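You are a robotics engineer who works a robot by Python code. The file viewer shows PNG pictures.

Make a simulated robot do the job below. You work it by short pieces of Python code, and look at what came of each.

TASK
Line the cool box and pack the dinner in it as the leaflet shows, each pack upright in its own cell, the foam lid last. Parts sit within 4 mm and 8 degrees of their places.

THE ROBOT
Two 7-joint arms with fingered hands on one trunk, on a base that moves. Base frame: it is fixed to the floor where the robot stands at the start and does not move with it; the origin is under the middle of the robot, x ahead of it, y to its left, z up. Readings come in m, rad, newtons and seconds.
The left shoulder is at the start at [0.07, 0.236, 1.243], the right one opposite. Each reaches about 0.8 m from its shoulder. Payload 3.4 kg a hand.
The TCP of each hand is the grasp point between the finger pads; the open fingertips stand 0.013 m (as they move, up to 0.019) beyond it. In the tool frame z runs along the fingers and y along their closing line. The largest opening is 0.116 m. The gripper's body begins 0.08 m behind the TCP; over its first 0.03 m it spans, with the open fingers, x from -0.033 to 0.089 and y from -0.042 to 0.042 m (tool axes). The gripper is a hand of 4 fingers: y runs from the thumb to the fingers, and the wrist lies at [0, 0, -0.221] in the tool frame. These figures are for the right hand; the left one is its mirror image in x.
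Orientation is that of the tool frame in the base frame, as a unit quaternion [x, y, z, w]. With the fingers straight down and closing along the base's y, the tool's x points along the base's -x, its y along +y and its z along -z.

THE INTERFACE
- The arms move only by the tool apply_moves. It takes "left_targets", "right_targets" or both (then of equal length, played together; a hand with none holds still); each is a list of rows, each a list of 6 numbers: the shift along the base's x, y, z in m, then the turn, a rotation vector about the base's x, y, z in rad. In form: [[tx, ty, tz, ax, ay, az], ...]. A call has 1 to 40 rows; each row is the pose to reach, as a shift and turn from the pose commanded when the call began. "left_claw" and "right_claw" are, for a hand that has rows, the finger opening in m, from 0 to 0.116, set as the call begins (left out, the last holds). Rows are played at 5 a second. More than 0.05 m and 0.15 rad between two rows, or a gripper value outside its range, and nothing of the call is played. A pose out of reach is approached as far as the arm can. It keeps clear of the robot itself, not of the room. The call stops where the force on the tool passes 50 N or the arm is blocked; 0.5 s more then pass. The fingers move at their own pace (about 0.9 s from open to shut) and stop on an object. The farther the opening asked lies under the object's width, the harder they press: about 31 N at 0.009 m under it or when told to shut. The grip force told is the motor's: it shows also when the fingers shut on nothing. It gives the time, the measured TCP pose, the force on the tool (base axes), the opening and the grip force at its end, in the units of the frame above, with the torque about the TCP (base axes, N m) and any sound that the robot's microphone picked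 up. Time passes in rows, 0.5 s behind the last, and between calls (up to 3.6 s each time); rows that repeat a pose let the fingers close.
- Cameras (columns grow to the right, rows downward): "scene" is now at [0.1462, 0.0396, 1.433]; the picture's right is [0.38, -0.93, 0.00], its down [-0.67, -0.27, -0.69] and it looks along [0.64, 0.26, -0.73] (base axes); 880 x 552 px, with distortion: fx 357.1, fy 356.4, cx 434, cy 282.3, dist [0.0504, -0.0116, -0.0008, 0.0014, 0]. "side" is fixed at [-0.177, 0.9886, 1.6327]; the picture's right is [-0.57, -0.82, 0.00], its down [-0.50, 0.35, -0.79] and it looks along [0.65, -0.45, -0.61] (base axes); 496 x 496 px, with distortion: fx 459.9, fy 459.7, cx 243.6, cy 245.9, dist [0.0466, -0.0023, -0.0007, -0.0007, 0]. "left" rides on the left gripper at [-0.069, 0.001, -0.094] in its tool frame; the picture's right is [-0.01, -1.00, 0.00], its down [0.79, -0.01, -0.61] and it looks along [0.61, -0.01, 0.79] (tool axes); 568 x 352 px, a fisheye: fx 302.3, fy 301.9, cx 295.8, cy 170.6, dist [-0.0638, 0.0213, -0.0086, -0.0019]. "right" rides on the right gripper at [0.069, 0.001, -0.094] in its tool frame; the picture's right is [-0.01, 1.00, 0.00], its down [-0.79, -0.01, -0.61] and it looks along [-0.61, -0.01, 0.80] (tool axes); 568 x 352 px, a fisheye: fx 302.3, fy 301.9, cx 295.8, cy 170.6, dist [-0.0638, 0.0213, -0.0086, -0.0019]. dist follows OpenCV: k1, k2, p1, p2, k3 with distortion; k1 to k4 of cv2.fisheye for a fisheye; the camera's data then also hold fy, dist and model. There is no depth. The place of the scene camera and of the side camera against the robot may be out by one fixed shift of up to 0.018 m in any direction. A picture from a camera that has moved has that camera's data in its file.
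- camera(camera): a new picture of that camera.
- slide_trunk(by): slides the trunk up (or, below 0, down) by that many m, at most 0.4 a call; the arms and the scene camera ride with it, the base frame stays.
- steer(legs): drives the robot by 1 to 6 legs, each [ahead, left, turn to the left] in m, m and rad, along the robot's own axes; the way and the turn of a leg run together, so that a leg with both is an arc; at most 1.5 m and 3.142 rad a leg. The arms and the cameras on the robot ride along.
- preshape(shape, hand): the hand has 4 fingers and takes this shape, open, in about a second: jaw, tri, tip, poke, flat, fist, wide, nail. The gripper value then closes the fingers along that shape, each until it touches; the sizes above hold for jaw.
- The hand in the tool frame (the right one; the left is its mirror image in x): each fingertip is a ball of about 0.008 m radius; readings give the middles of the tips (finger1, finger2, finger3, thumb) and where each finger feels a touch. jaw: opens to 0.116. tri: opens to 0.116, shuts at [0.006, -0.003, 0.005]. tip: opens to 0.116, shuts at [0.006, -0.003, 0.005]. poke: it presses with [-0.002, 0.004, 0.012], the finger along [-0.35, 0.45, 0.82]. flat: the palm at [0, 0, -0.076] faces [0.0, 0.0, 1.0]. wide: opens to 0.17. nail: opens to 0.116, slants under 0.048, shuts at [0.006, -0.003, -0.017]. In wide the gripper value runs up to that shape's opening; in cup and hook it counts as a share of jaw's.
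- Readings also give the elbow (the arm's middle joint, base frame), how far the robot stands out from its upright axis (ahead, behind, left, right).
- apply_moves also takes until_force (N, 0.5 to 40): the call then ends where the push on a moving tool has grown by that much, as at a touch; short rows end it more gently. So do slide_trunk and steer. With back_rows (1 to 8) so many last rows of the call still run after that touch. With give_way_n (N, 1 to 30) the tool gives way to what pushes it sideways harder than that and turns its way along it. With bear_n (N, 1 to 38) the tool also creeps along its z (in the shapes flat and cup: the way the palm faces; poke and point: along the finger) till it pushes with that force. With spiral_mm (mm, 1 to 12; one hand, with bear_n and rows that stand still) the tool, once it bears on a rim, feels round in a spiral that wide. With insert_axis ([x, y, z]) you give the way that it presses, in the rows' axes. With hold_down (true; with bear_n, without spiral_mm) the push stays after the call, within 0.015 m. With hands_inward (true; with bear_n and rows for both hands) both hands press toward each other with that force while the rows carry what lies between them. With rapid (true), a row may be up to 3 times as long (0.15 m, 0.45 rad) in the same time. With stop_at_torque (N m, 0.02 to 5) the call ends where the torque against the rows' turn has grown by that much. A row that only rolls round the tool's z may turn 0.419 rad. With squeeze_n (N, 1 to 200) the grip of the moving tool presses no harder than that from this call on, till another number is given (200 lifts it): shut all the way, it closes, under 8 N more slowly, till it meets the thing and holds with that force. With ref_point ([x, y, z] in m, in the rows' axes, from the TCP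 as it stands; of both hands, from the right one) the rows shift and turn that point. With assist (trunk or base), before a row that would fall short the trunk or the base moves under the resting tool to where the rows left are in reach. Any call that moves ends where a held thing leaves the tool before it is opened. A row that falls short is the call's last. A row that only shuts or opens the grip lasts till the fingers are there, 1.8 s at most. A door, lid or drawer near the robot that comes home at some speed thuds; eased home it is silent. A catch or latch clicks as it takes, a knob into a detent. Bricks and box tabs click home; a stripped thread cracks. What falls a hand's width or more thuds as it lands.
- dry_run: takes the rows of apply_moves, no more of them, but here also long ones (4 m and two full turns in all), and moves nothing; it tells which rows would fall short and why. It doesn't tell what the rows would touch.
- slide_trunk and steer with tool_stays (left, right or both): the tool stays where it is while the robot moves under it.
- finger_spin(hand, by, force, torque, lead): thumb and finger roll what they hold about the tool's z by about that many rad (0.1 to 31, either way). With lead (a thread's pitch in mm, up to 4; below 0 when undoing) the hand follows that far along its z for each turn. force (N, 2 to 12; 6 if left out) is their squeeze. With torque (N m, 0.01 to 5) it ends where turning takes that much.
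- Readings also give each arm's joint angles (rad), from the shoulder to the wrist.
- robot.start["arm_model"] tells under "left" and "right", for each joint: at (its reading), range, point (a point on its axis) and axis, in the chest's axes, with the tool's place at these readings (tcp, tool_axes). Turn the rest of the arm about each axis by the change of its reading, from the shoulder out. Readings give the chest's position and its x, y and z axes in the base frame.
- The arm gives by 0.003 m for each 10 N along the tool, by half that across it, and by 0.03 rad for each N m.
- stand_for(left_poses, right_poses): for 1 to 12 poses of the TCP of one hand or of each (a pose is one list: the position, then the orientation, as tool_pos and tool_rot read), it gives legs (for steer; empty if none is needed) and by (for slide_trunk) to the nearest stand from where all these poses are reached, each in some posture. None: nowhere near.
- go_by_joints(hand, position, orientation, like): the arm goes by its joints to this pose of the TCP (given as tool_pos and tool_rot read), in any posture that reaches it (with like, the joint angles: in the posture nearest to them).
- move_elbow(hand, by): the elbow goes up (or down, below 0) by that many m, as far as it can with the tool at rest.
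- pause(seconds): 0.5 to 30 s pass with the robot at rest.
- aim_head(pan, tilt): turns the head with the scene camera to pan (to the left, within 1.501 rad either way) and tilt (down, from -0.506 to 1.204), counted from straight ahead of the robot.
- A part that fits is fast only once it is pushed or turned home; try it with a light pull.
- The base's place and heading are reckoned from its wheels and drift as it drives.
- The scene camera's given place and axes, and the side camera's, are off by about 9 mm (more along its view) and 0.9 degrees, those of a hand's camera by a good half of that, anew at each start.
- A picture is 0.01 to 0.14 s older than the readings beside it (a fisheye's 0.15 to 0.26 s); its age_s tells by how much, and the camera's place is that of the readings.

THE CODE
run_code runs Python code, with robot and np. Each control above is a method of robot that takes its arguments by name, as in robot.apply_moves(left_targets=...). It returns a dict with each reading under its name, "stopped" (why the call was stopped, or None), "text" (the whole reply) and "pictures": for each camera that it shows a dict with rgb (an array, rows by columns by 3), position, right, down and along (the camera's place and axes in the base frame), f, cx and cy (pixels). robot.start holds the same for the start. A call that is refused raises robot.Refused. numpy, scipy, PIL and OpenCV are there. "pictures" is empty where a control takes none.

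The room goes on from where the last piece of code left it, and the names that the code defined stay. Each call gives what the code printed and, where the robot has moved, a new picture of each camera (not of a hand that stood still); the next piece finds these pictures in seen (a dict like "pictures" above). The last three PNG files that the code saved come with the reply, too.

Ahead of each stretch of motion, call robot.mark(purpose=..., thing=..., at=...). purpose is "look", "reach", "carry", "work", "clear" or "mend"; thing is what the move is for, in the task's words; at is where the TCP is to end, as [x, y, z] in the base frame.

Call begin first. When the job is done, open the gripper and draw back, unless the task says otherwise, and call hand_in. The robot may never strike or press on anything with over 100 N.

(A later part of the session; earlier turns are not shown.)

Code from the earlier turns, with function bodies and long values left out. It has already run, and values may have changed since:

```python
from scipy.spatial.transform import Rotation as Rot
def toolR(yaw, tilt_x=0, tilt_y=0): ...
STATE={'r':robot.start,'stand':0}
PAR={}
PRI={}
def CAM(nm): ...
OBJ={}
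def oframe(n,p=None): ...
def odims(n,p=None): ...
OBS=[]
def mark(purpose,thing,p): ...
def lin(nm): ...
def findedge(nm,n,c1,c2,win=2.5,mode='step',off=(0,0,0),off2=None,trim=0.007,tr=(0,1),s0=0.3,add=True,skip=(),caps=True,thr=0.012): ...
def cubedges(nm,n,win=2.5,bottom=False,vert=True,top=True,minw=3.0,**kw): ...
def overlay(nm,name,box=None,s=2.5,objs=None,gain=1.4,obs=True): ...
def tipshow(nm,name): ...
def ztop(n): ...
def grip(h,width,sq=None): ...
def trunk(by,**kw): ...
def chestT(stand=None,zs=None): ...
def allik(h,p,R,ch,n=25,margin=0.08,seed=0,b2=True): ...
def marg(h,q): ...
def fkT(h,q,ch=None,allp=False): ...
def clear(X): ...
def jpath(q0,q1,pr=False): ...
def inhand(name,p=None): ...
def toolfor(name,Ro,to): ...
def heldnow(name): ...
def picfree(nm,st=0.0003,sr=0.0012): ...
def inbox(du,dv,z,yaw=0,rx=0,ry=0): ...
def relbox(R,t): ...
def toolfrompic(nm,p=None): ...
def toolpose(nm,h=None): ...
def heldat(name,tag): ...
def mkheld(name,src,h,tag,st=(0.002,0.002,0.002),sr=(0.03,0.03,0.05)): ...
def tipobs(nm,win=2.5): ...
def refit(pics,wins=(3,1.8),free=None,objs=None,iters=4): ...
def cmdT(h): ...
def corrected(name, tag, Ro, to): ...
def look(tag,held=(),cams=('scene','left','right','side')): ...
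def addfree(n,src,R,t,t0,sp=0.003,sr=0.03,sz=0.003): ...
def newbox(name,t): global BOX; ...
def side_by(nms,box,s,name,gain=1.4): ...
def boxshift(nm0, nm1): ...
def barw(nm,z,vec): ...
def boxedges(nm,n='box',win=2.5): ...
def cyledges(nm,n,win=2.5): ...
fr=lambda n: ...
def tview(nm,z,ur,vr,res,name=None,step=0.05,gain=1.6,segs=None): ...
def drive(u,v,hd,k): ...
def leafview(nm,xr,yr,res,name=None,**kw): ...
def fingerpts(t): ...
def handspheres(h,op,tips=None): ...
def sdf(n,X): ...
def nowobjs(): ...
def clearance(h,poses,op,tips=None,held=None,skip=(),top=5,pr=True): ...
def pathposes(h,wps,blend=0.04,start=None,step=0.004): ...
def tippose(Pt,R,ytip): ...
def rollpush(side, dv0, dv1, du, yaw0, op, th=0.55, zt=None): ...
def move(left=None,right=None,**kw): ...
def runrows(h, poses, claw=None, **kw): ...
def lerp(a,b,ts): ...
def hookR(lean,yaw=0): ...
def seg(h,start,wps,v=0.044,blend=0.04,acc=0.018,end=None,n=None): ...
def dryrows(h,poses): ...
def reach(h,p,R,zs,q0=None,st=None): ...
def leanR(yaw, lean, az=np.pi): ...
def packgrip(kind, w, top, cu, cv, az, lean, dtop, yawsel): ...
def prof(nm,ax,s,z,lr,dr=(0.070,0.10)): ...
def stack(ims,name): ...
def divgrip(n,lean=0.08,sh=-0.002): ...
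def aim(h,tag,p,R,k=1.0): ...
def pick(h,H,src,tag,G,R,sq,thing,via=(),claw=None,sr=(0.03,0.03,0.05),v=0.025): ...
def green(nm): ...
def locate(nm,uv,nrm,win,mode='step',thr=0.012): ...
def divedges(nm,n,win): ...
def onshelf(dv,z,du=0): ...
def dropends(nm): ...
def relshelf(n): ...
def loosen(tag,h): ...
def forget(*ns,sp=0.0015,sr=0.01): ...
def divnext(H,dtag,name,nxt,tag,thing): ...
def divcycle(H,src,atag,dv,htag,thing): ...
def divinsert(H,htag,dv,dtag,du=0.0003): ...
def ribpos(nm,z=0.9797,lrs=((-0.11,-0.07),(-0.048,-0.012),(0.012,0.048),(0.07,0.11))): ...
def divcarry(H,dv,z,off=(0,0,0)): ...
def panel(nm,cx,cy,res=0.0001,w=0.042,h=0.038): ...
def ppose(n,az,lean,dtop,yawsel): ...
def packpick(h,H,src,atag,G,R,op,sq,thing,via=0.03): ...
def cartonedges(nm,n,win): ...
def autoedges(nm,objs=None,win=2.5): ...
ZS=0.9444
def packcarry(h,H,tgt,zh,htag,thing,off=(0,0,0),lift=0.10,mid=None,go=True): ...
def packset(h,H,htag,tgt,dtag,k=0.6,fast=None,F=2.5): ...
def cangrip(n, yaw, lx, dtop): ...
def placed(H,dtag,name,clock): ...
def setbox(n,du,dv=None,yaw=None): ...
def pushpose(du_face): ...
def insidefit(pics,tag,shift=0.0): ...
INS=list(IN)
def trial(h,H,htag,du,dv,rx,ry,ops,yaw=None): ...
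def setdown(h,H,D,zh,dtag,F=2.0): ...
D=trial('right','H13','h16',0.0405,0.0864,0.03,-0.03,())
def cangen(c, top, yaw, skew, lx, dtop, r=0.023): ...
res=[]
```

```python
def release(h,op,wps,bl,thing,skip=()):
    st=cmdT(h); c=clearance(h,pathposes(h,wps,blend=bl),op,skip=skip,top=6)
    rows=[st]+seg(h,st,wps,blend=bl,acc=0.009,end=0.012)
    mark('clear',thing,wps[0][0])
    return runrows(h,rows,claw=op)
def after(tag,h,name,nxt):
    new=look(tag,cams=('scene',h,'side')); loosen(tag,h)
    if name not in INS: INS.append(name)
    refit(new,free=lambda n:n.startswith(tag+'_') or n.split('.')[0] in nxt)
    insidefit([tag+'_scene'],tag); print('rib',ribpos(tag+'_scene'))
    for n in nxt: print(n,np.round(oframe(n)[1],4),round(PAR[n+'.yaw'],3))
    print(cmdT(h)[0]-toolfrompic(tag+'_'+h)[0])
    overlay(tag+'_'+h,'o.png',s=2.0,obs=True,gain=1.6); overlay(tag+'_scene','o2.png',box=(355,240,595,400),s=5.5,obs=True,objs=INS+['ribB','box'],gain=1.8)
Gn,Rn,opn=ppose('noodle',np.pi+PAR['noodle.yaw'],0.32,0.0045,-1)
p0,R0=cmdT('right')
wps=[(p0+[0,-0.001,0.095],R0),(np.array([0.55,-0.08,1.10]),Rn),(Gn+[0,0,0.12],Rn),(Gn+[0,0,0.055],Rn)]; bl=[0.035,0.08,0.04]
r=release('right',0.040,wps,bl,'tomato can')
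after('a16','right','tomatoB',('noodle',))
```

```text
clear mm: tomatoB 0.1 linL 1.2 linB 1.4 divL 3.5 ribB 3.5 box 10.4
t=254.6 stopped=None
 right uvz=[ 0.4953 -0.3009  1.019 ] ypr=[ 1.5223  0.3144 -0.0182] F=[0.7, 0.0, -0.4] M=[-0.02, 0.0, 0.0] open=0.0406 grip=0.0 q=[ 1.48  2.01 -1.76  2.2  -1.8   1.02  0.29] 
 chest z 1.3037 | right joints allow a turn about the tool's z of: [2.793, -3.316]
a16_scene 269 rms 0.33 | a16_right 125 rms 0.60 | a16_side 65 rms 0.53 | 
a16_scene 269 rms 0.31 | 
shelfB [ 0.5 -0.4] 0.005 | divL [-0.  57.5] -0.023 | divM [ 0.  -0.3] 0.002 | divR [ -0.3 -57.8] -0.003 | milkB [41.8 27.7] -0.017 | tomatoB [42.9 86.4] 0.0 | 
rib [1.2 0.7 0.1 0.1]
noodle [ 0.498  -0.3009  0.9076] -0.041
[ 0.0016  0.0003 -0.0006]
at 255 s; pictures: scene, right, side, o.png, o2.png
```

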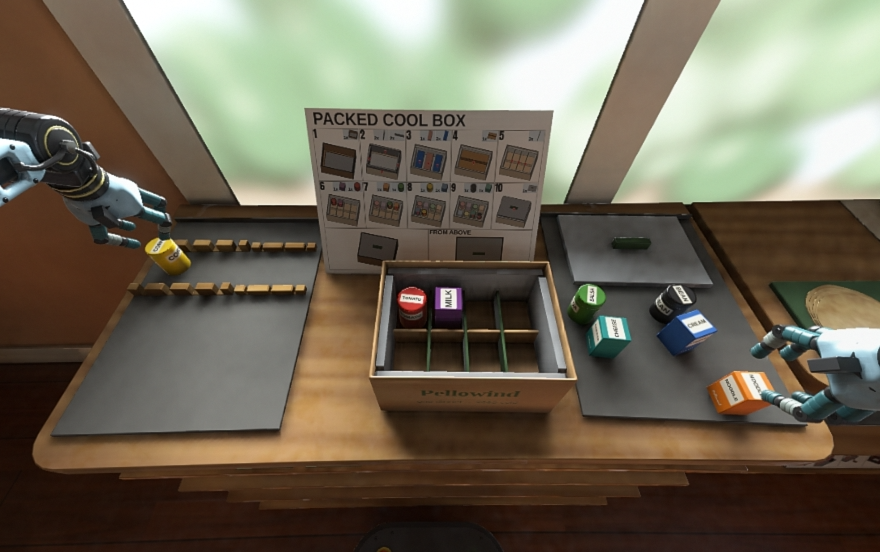

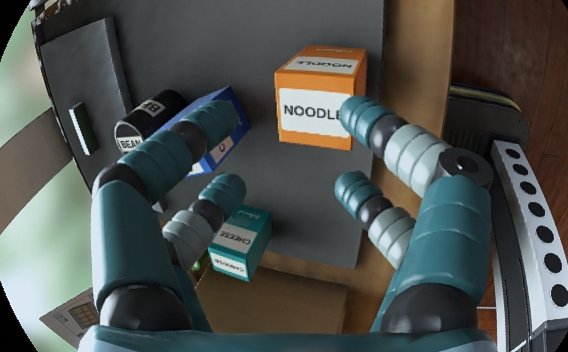

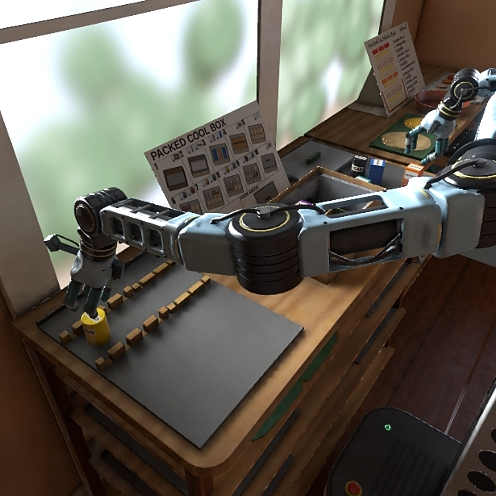

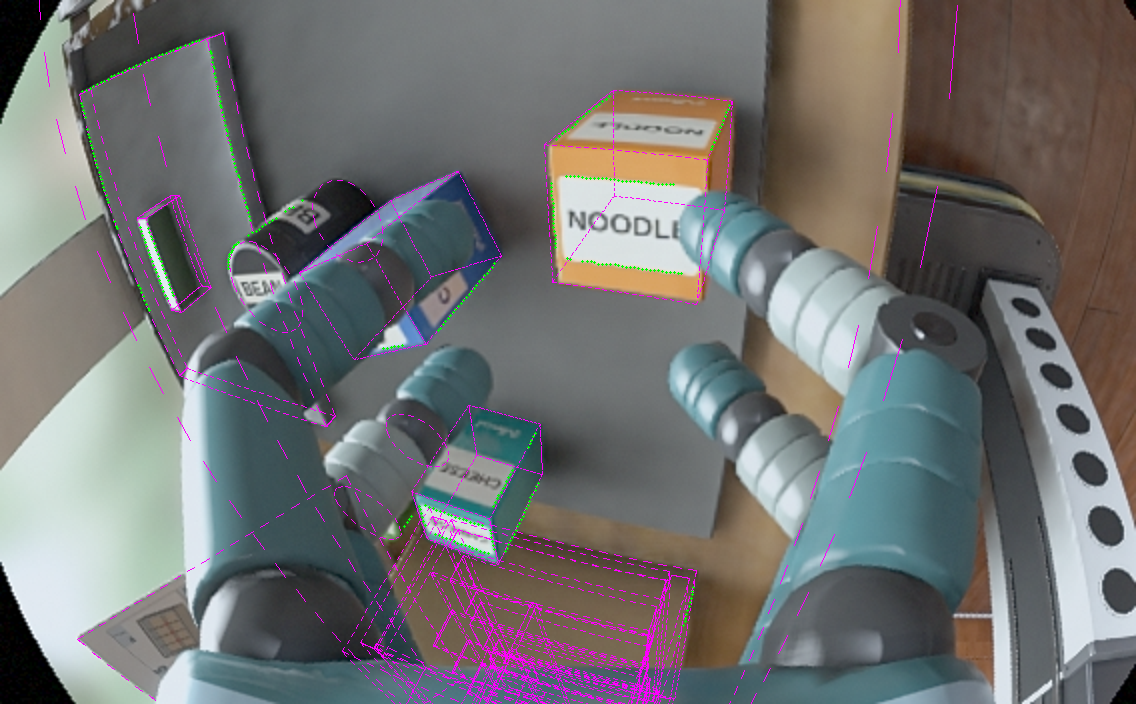

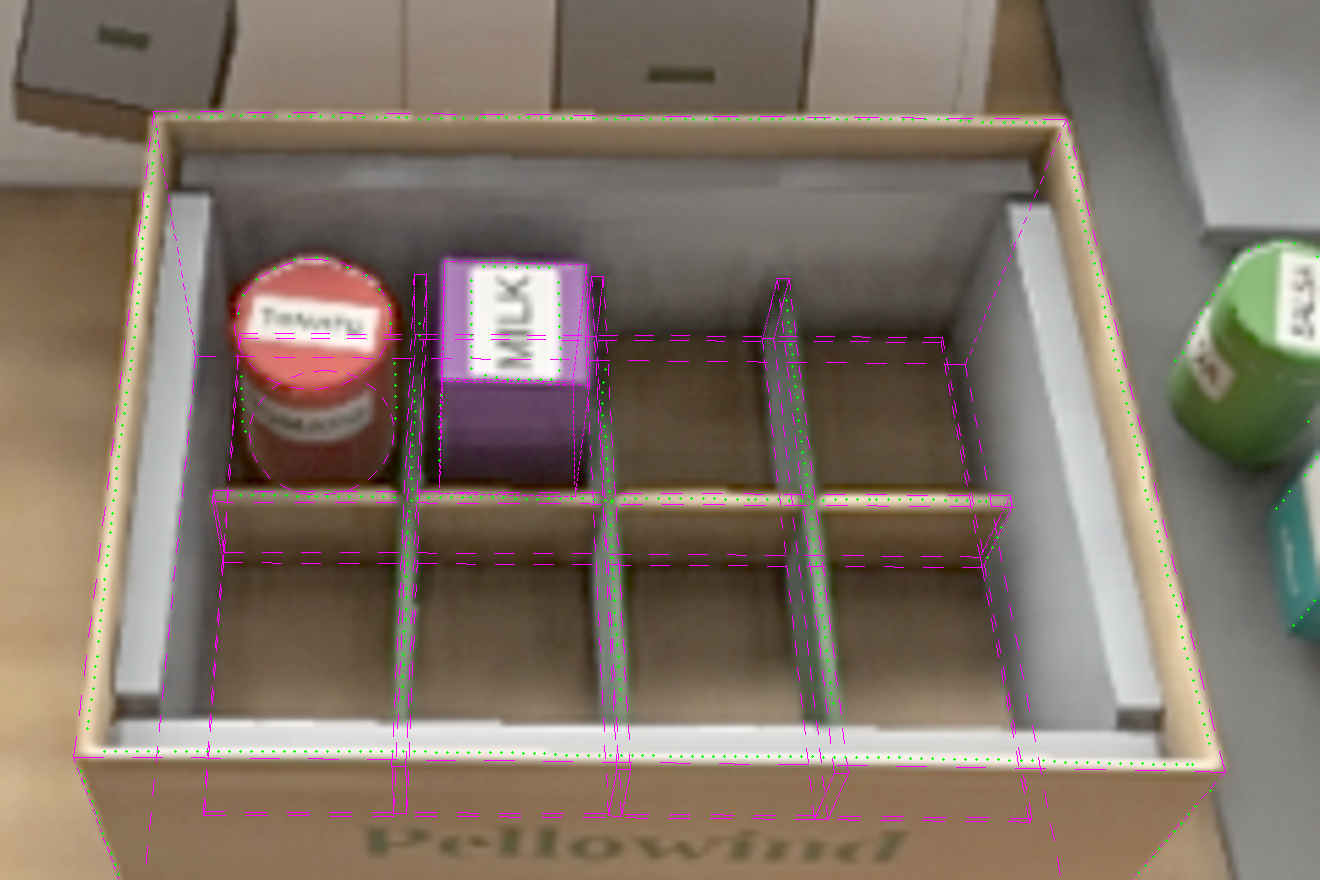

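```python
Gn,Rn,opn=ppose('noodle',np.pi+PAR['noodle.yaw'],0.32,0.005,-1)
r=packpick('right','H14','noodle','a16',Gn,Rn,0.057,9,'noodle carton')
```

```text
clear mm: noodle 5.6 tray 31.4 cream 38.7 bean 93.2 cheese 127.9
t=256.0 stopped=None
 right uvz=[ 0.4987 -0.2986  0.9631] ypr=[ 1.5301  0.3152 -0.0113] F=[0.0, 0.3, 1.3] M=[-0.02, 0.0, 0.0] open=0.0563 grip=0.0 q=[ 1.41  1.93 -1.88  2.13 -1.89  0.85  0.35] 
 chest z 1.2992 | right joints allow a turn about the tool's z of: [2.793, -3.316]
gH14_right 97 rms 0.51 | 
tcp in object [0.0002 0.0009 0.0581]
t=257.4 stopped=None
 right uvz=[ 0.4982 -0.2989  0.9631] ypr=[ 1.5303  0.3163 -0.0129] F=[0.0, -0.7, 0.6] M=[0.01, 0.05, 0.0] open=0.0397 grip=8.3 q=[ 1.41  1.93 -1.88  2.12 -1.89  0.85  0.35] 
 chest z 1.2992 | left_mean force: [0.14, 0.1, 0.13] ; right_mean force: [0.06, -0.14, 0.12] ; right_touch: [[0.0191, 0.024, 0.0061], [-0.0182, 0.0224, 0.0062], [-0.0186, -0.0209, 0.0033], [0.0184, -0.0207, 0.0026]] ; right joints allow a turn about the tool's z of: [2.618, -3.316]
 tips [[0.0187, 0.0281, 0.0054], [-0.0196, 0.0282, 0.0048], [-0.0191, -0.0274, 0.0046], [0.0186, -0.0254, 0.0038]]
qH14_right 103 rms 0.58 | qH14_scene 257 rms 0.30 | 
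[('H14.dx', np.float64(0.0018)), ('H14.ax', np.float64(0.0217)), ('H14.dy', np.float64(0.0022)), ('H14.ay', np.float64(-0.0293)), ('H14.dz', np.float64(-0.0)), ('H14.az', np.float64(0.0125))]
at 257 s; pictures: scene, right, side, o.png
```

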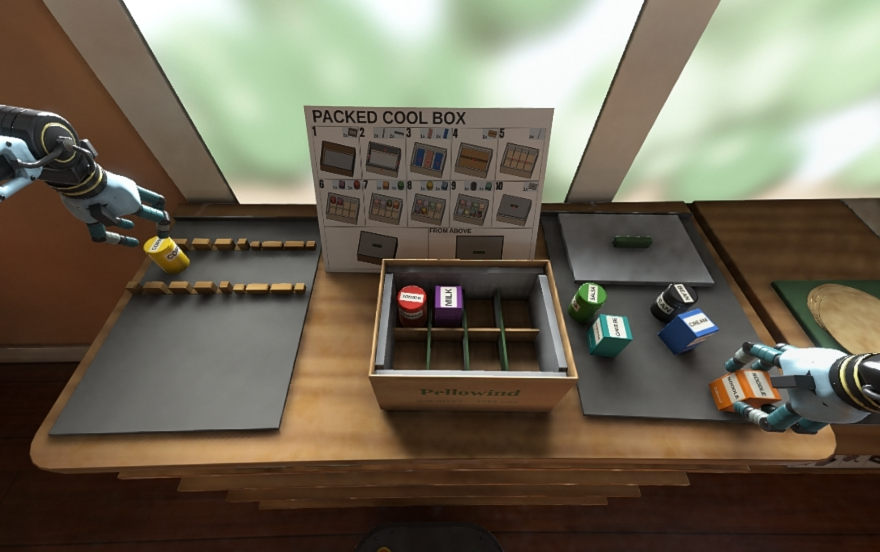

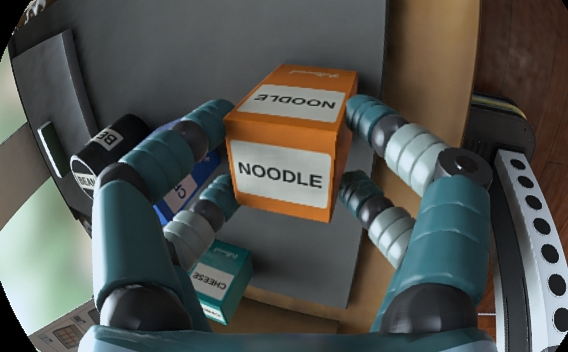

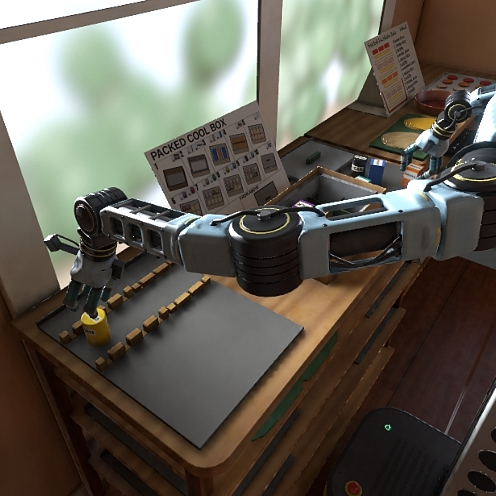

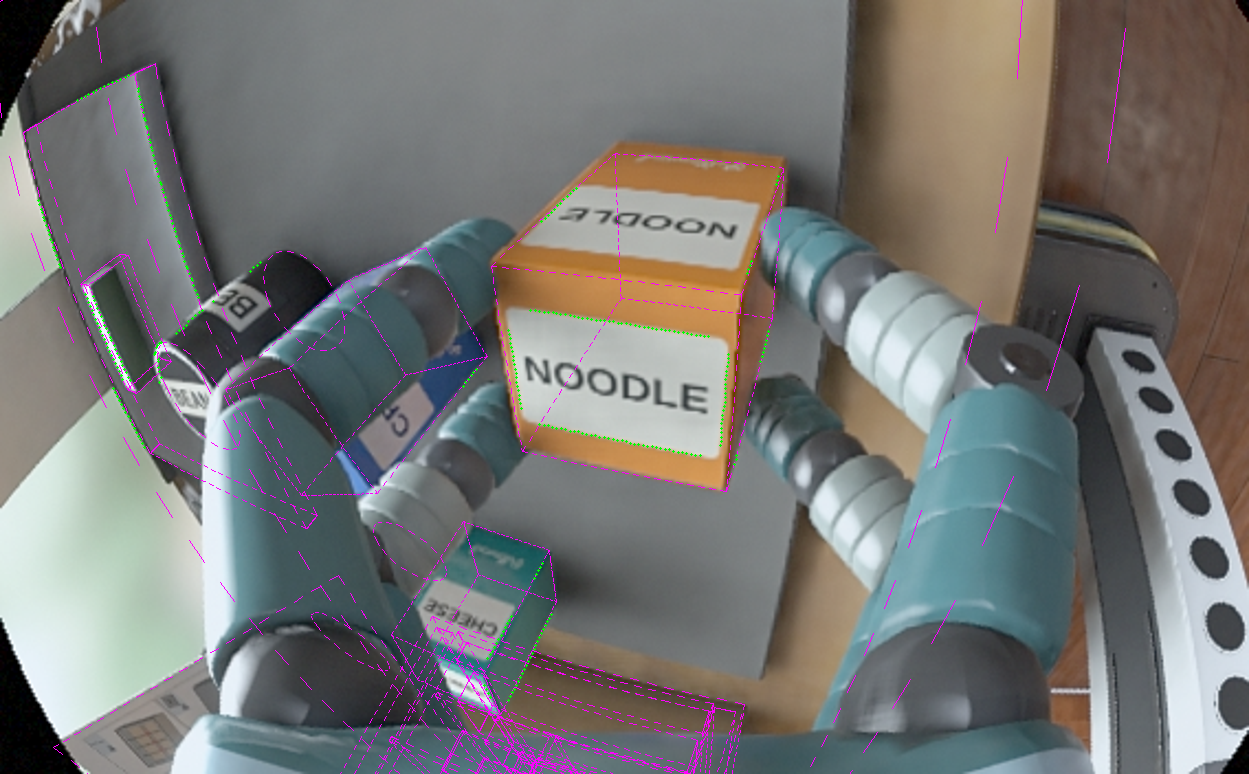

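```python
def cartonedges(nm,n,win):
    a=OBJ[n]['lab']; R,t=oframe(n); c=CAM(nm); cl=(c['position']-t)@R; d=odims(n); px=c['f']/np.linalg.norm(cl-[0,0,d[2]])
    if px<1.0: cubedges(nm,n,win,top=False,vert=True,bottom=False)
    else:
        vis={(ax,s):s*cl[ax]>d[ax]/2+0.003 for ax in(0,1) for s in(-1,1)}
        for sa in(-1,1):
            for sb in(-1,1):
                if vis[(0,sa)]!=vis[(1,sb)]:
                    for tr in((0.02,0.28),(0.72,0.98)): findedge(nm,n,(sa,sb,0),(sa,sb,1),min(win,2.5),tr=tr,trim=0.001,s0=0.4)
        for (ax,s),v_ in vis.items():
            if v_ and s*cl[ax]>d[ax]/2+0.015:
                c1,c2=((s,-1,0),(s,1,0)) if ax==0 else ((-1,s,0),(1,s,0)); findedge(nm,n,c1,c2,win*1.3,trim=0.003,s0=0.5)
    if cl[2]<d[2]+0.02: return
    hl=np.array([0.01925,0.013]) if a==0 else np.array([0.013,0.01925])
    for ax in(0,1):
        for s in(-1,1):
            o1=np.zeros(3); o2=np.zeros(3); o1[ax]=o2[ax]=s*hl[ax]; o1[1-ax]=-hl[1-ax]; o2[1-ax]=hl[1-ax]
            if px<1.0: findedge(nm,n,(0,0,1),(0,0,1),min(win,1.8),off=tuple(o1),off2=tuple(o2),trim=0.003,s0=0.5,thr=0.03)
            else: findedge(nm,n,(0,0,1),(0,0,1),min(win*1.5,px*0.0035),off=tuple(o1),off2=tuple(o2),trim=0.003,thr=0.03)
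for k in('ax','dy'): PAR['H14.'+k]=0
refit(['qH14_right','qH14_scene'],wins=(4,3,1.8),free=lambda n:n.startswith('qH14_') or n.startswith('H14.'))
print([ (k,round(PAR[k],4)) for k in PAR if k.startswith('H14.')])
overlay('qH14_right','o3.png',box=(200,40,400,240),s=4,obs=True,objs=['H14@qH14'])
packcarry('right','H14',inbox(0.0395,-0.0865,ZS),0.968,'h17','noodle carton',off=(0,-0.0005,0),go=False)
```

```text
qH14_right 113 rms 0.47 | qH14_scene 268 rms 0.33 | 
[('H14.dx', np.float64(0.0012)), ('H14.ax', np.float64(-0.0141)), ('H14.dy', np.float64(0.0006)), ('H14.ay', np.float64(-0.0197)), ('H14.dz', np.float64(0.0015)), ('H14.az', np.float64(-0.005))]
  clear mm: *tray -2.1 linR 3.3 *divR 6.3 *linR 9.4 linB 9.7 *box 13.1 box 14.8 *ribB 15.6
17 rows: every row is in reach
at 257 s; pictures: scene, side, o3.png
```

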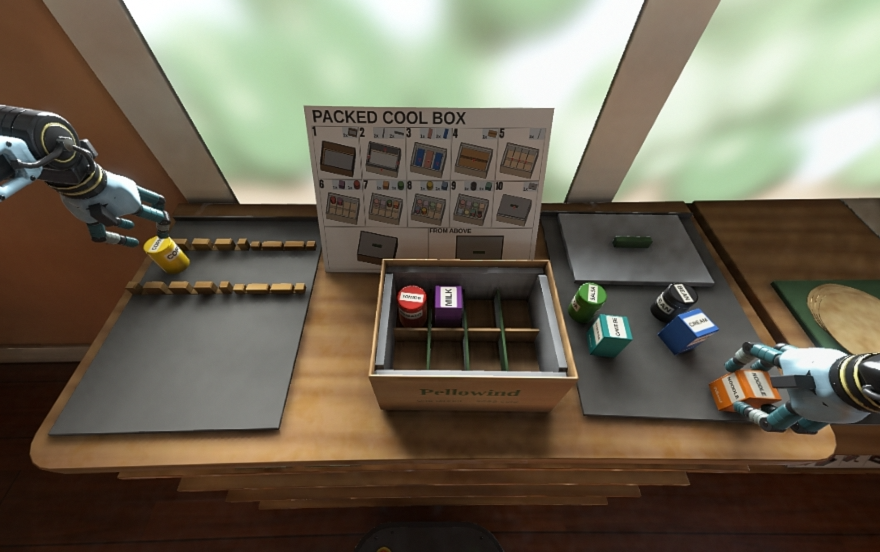

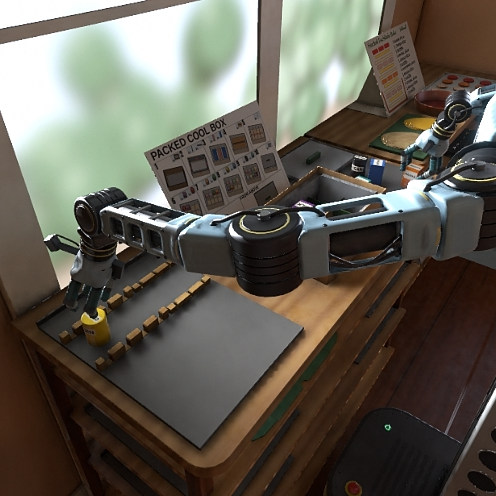

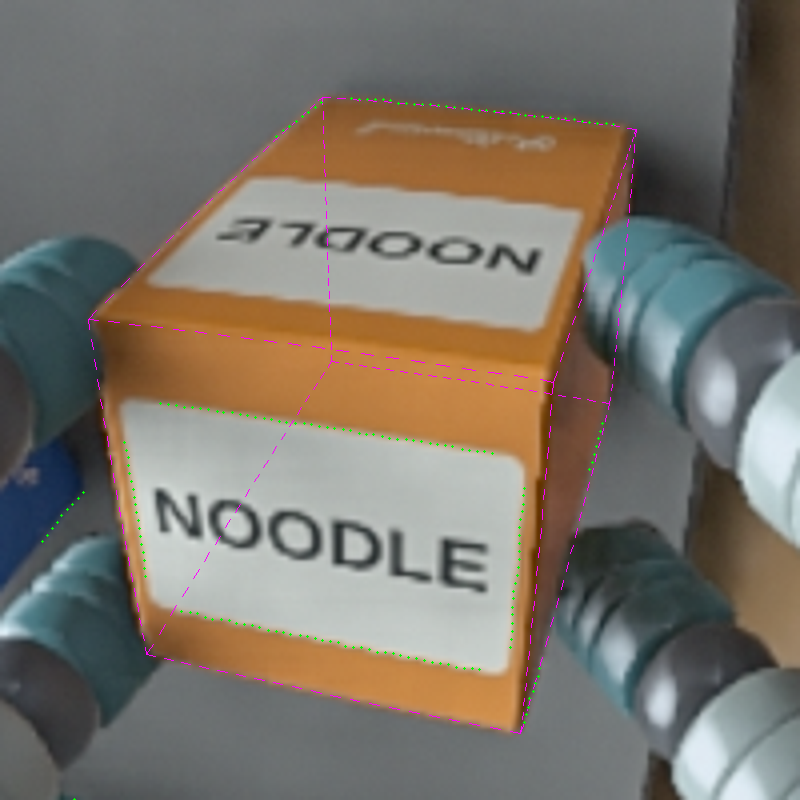

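```python
PAR['H14.ax']*=0.4
packcarry('right','H14',inbox(0.0395,-0.0865,ZS),0.968,'h17','noodle carton',off=(0,-0.0005,0))
```

```text
clear mm: *tray -2.0 linR 3.3 *divR 6.3 *linR 9.4 linB 9.8 *box 13.1 box 14.9 *ribB 15.6
17 rows: every row is in reach
t=262.2 stopped=None
 right uvz=[0.6127 0.0221 1.025 ] ypr=[1.5769 0.2978 0.0073] F=[-0.5, 0.2, -0.9] M=[-0.01, -0.01, -0.02] open=0.0380 grip=9.1 q=[ 1.38  0.87 -1.58  2.08 -2.04  1.39  1.26] 
 chest z 1.3036 | right_touch: [[0.0189, 0.0232, 0.0059], [-0.019, 0.0218, 0.0061], [-0.0185, -0.0206, 0.0028], [0.0185, -0.021, 0.0027]] ; right joints allow a turn about the tool's z of: [2.443, -4.363]
h17_scene 187 rms 0.30 | h17_right 118 rms 0.53 | h17_side 46 rms 0.40 | 
[('H14.dx', np.float64(0.0011)), ('H14.ax', np.float64(-0.0149)), ('H14.dy', np.float64(0.0007)), ('H14.ay', np.float64(-0.0654)), ('H14.dz', np.float64(0.0014)), ('H14.az', np.float64(-0.0054))]
(array([ 0.0417, -0.0876,  0.9682]), array([-0.0143, -0.0456, -0.005 ])) [ 0.0002 -0.0002 -0.0002]
at 262 s; pictures: scene, right, side, o.png, o2.png
```

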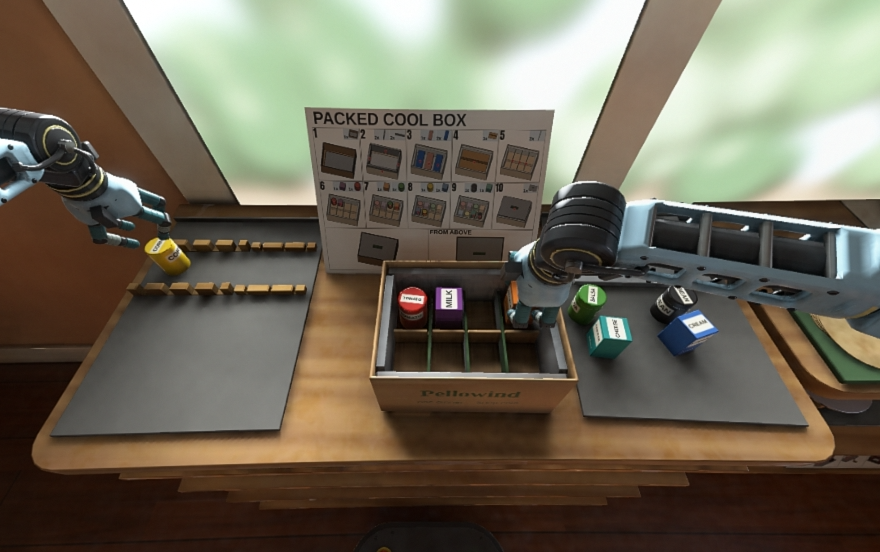

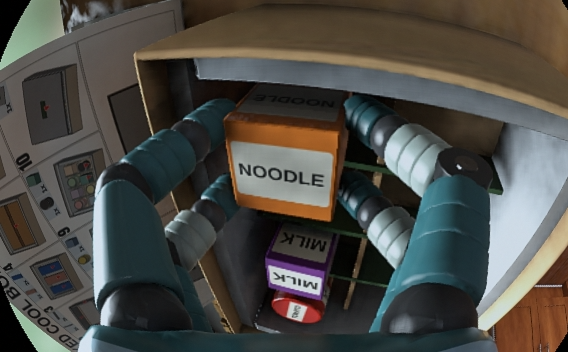

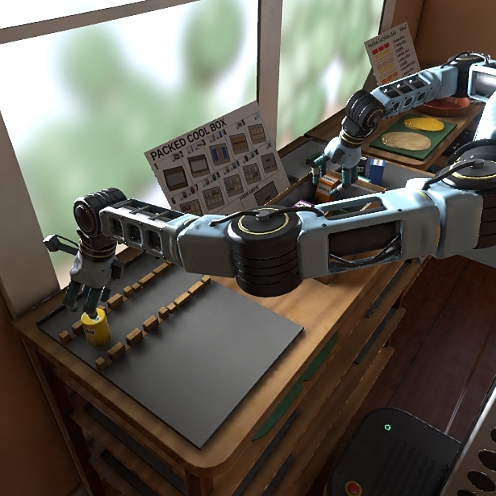

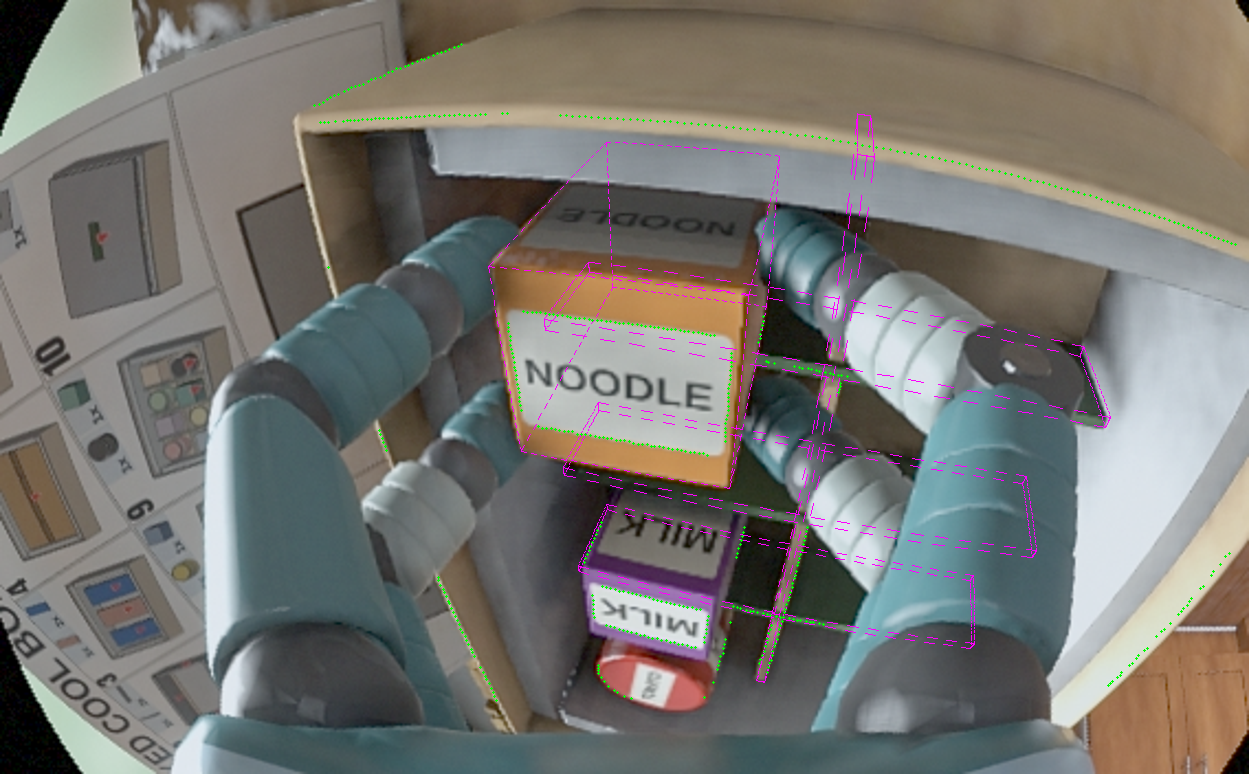

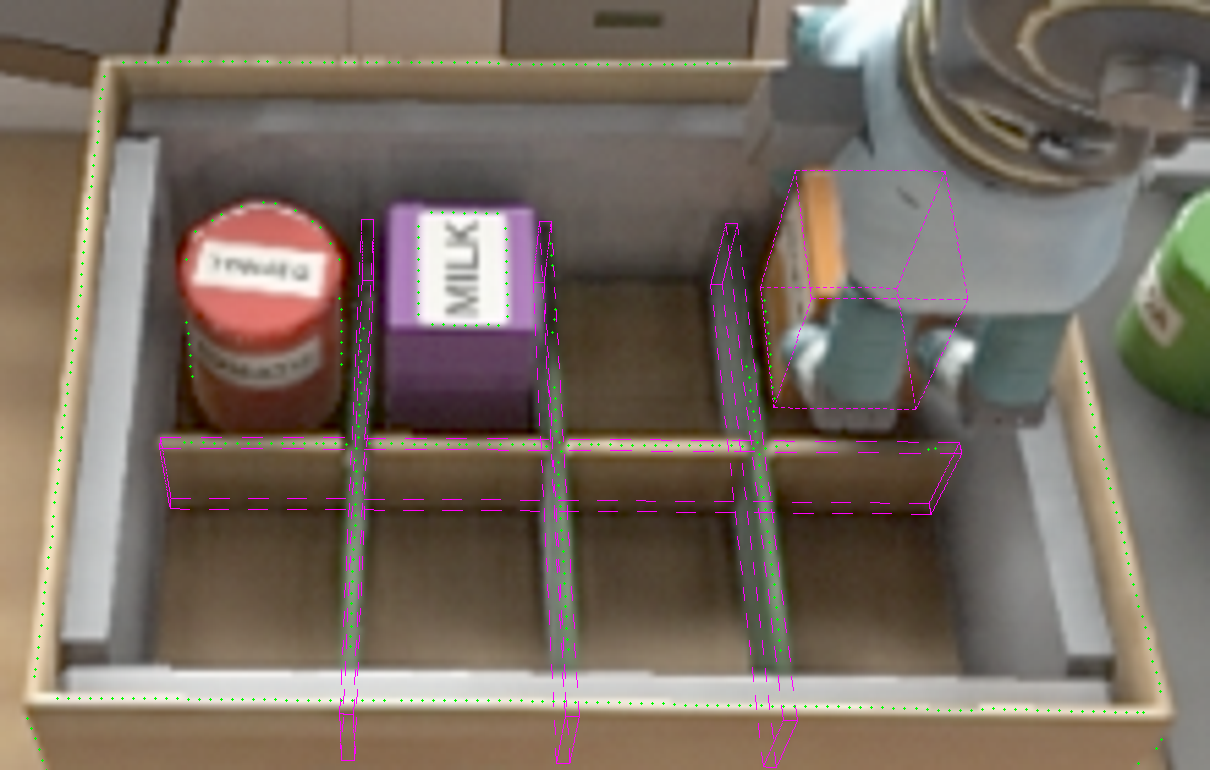

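```python
for ry in(-0.045,-0.03,-0.015):
    D=trial('right','H14','h17',0.0410,-0.0868,-0.012,ry,(0.039,0.047),yaw=0.0)
```

```text
0.041 -0.0868 -0.012 -0.045 [ 0.0376 -0.0859  1.001 ]
  clear mm: *shelfB -1.2 linR 2.0 divR 4.0 linB 4.2 *iceR 4.7 ribB 4.9
  clear mm: ribB 1.5 linB 1.8 linR 2.0 divR 3.1 box 11.8 shelfB 34.4
0.041 -0.0868 -0.012 -0.03 [ 0.0385 -0.0859  1.001 ]
  clear mm: *shelfB -0.9 linR 2.0 linB 2.9 divR 4.3 *iceR 5.0 ribB 5.6
  clear mm: linB 0.5 linR 2.0 ribB 2.3 divR 3.5 box 10.4 shelfB 34.9
0.041 -0.0868 -0.012 -0.015 [ 0.0393 -0.0859  1.0011]
  clear mm: *shelfB -0.6 linB 1.7 linR 2.0 divR 4.6 *iceR 5.3 *divR 5.7
  clear mm: linB -0.8 linR 2.1 ribB 3.1 divR 3.8 box 8.9 shelfB 35.4
at 262 s; pictures: none, as the robot has not moved
```

```python
D=trial('right','H14','h17',0.0405,-0.0868,-0.012,-0.032,(),yaw=0.0)
setdown('right','H14',D,0.9682,'d15')
```

```text
0.0405 -0.0868 -0.012 -0.032 [ 0.0378 -0.0859  1.001 ]
t=264.2 stopped=stopped in row 7 (right hand): the force on the tool changed by as much as was asked; the commanded pose now lies on the row's line, as far along as the tool got
 right uvz=[0.6142 0.0249 1.001 ] ypr=[1.5779 0.2869 0.0091] F=[-0.9, 0.2, 0.9] M=[-0.02, 0.02, 0.01] open=0.0383 grip=8.6 q=[ 1.34  0.85 -1.61  2.05 -2.08  1.35  1.26] 
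 chest z 1.3036 | right_touch: [[0.0186, 0.022, 0.0061], [-0.0188, 0.0219, 0.0053], [-0.0189, -0.0219, 0.0032], [0.0183, -0.0205, 0.003]] ; right joints allow a turn about the tool's z of: [2.443, -4.363] ; stopped in row 7 (right hand): the force on the tool changed by as much as was asked; the commanded pose now lies on the row's line, as far along as the tool got
d15_scene 165 rms 0.32 | d15_right 90 rms 0.32 | 
(array([ 0.0426, -0.0862,  0.9436]), array([-0.0056, -0.0356, -0.0014])) cmd z - planned 0.0001 [ 9.5  0.6  0.2 -0.2]
at 264 s; pictures: scene, right, side, o.png
```

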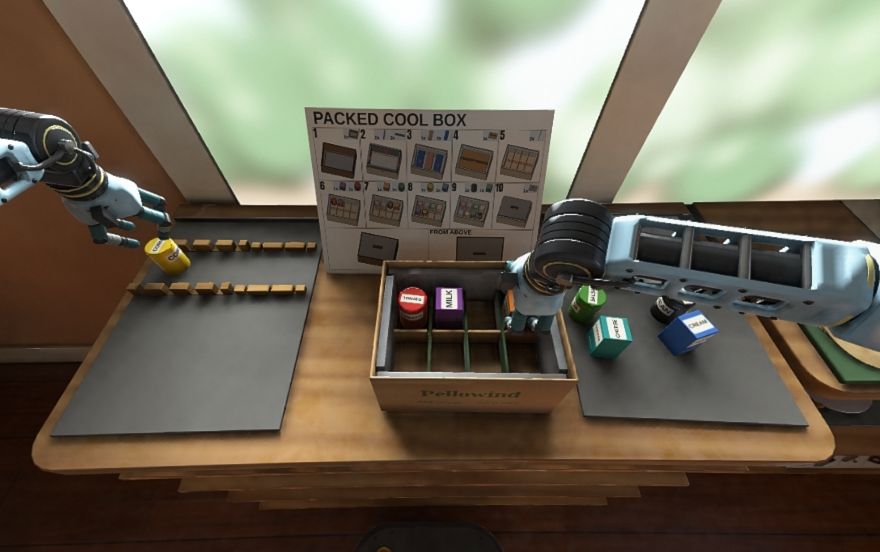

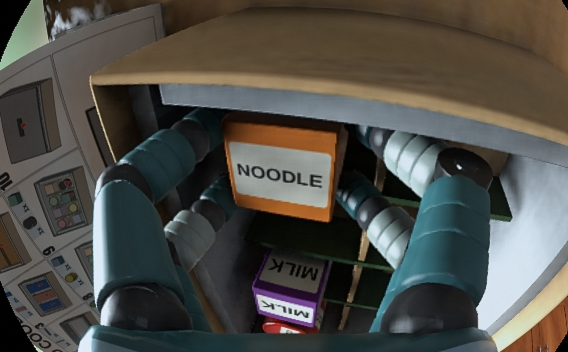

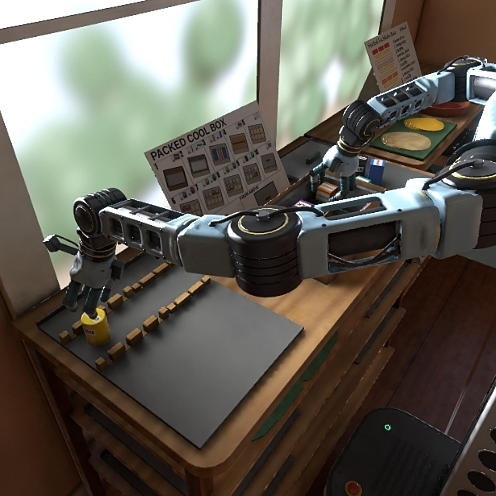

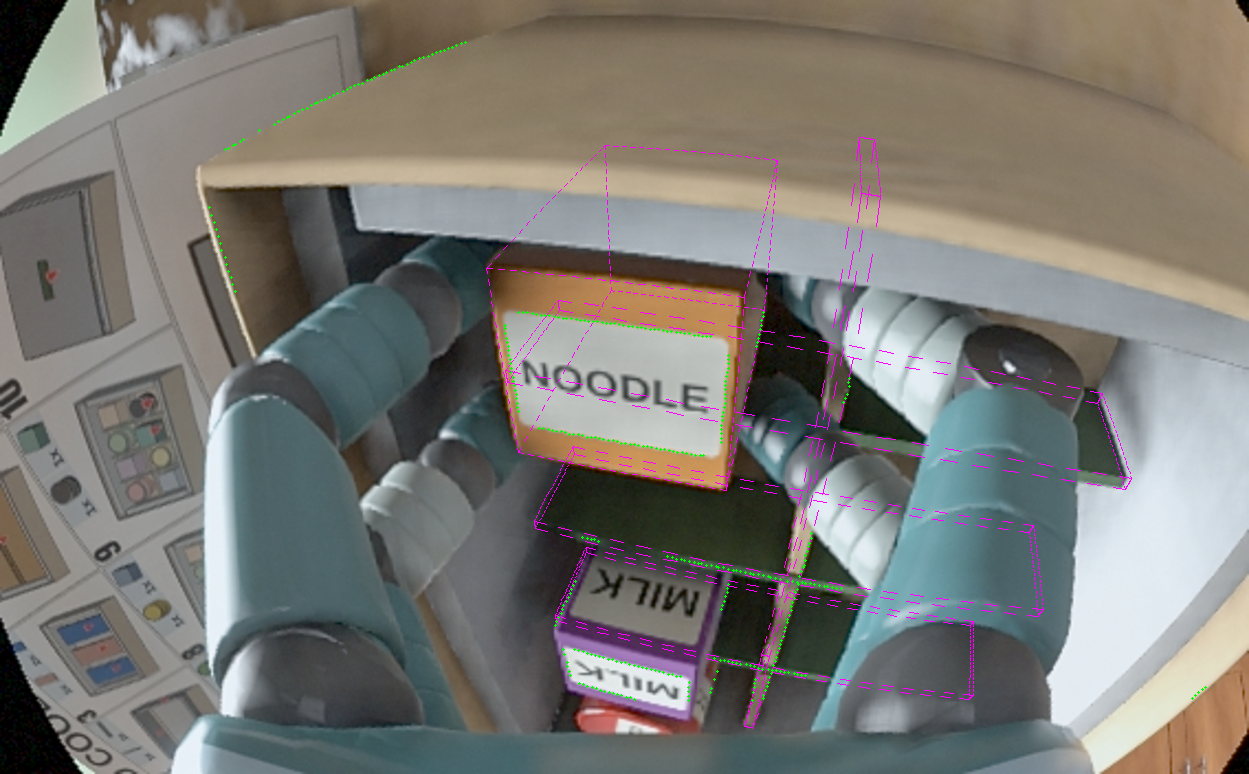

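```python
pa,Ra=toolfrompic('d15_right'); clearance('right',[(pa,Rot.from_matrix(Ra))],0.046)
placed('H14','d15','noodleB',STATE['r']['clock']+0.05)
Gs,Rs,ops=cangen(oframe('salsa')[1],ztop('salsa'),0.15,0.33,0,0.006)
p0,R0=cmdT('right')
wps=[(p0+[-0.001,0,0.095],R0),(Gs+[-0.005,0.0,0.125],leanR(0.5,0.33,0.5+np.pi/2)),(Gs+[0,0,0.055],Rs)]; bl=[0.035,0.05]
r=release('right',0.046,wps,bl,'noodle carton')
after('a17','right','noodleB',('salsa',))
```

```text
clear mm: linB 0.3 linR 1.7 ribB 2.6 divR 3.2 box 10.3
  clear mm: noodleB -2.7 linB 1.1 linR 1.4 ribB 2.4 divR 3.8 box 10.5
t=268.8 stopped=None
 right uvz=[ 0.6548 -0.1102  1.0155] ypr=[ 0.1528  0.0493 -0.3277] F=[-0.1, -0.8, 0.1] M=[0.0, 0.03, 0.01] open=0.0451 grip=0.0 q=[ 1.32  0.83 -1.5   1.68 -2.01  1.7   2.28] 
 chest z 1.3070 | right joints allow a turn about the tool's z of: [0.698, -5.236]
a17_scene 228 rms 0.36 | a17_right 107 rms 0.59 | a17_side 59 rms 0.54 | 
a17_scene 228 rms 0.33 | 
shelfB [ 0.4 -0.4] 0.005 | divL [-0.  57.6] -0.019 | divM [ 0.  -0.5] -0.004 | divR [ -0.3 -57.4] 0.004 | milkB [42.  27.9] -0.016 | tomatoB [42.7 86.4] 0.0 | noodleB [ 42.3 -87.3] -0.003 | 
rib [ 0.8  0.5  0.1 -0.2]
salsa [ 0.6547 -0.1118  0.9076] -0.0
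[-0.0014 -0.0004  0.0005]
at 269 s; pictures: scene, right, side, o.png, o2.png
```

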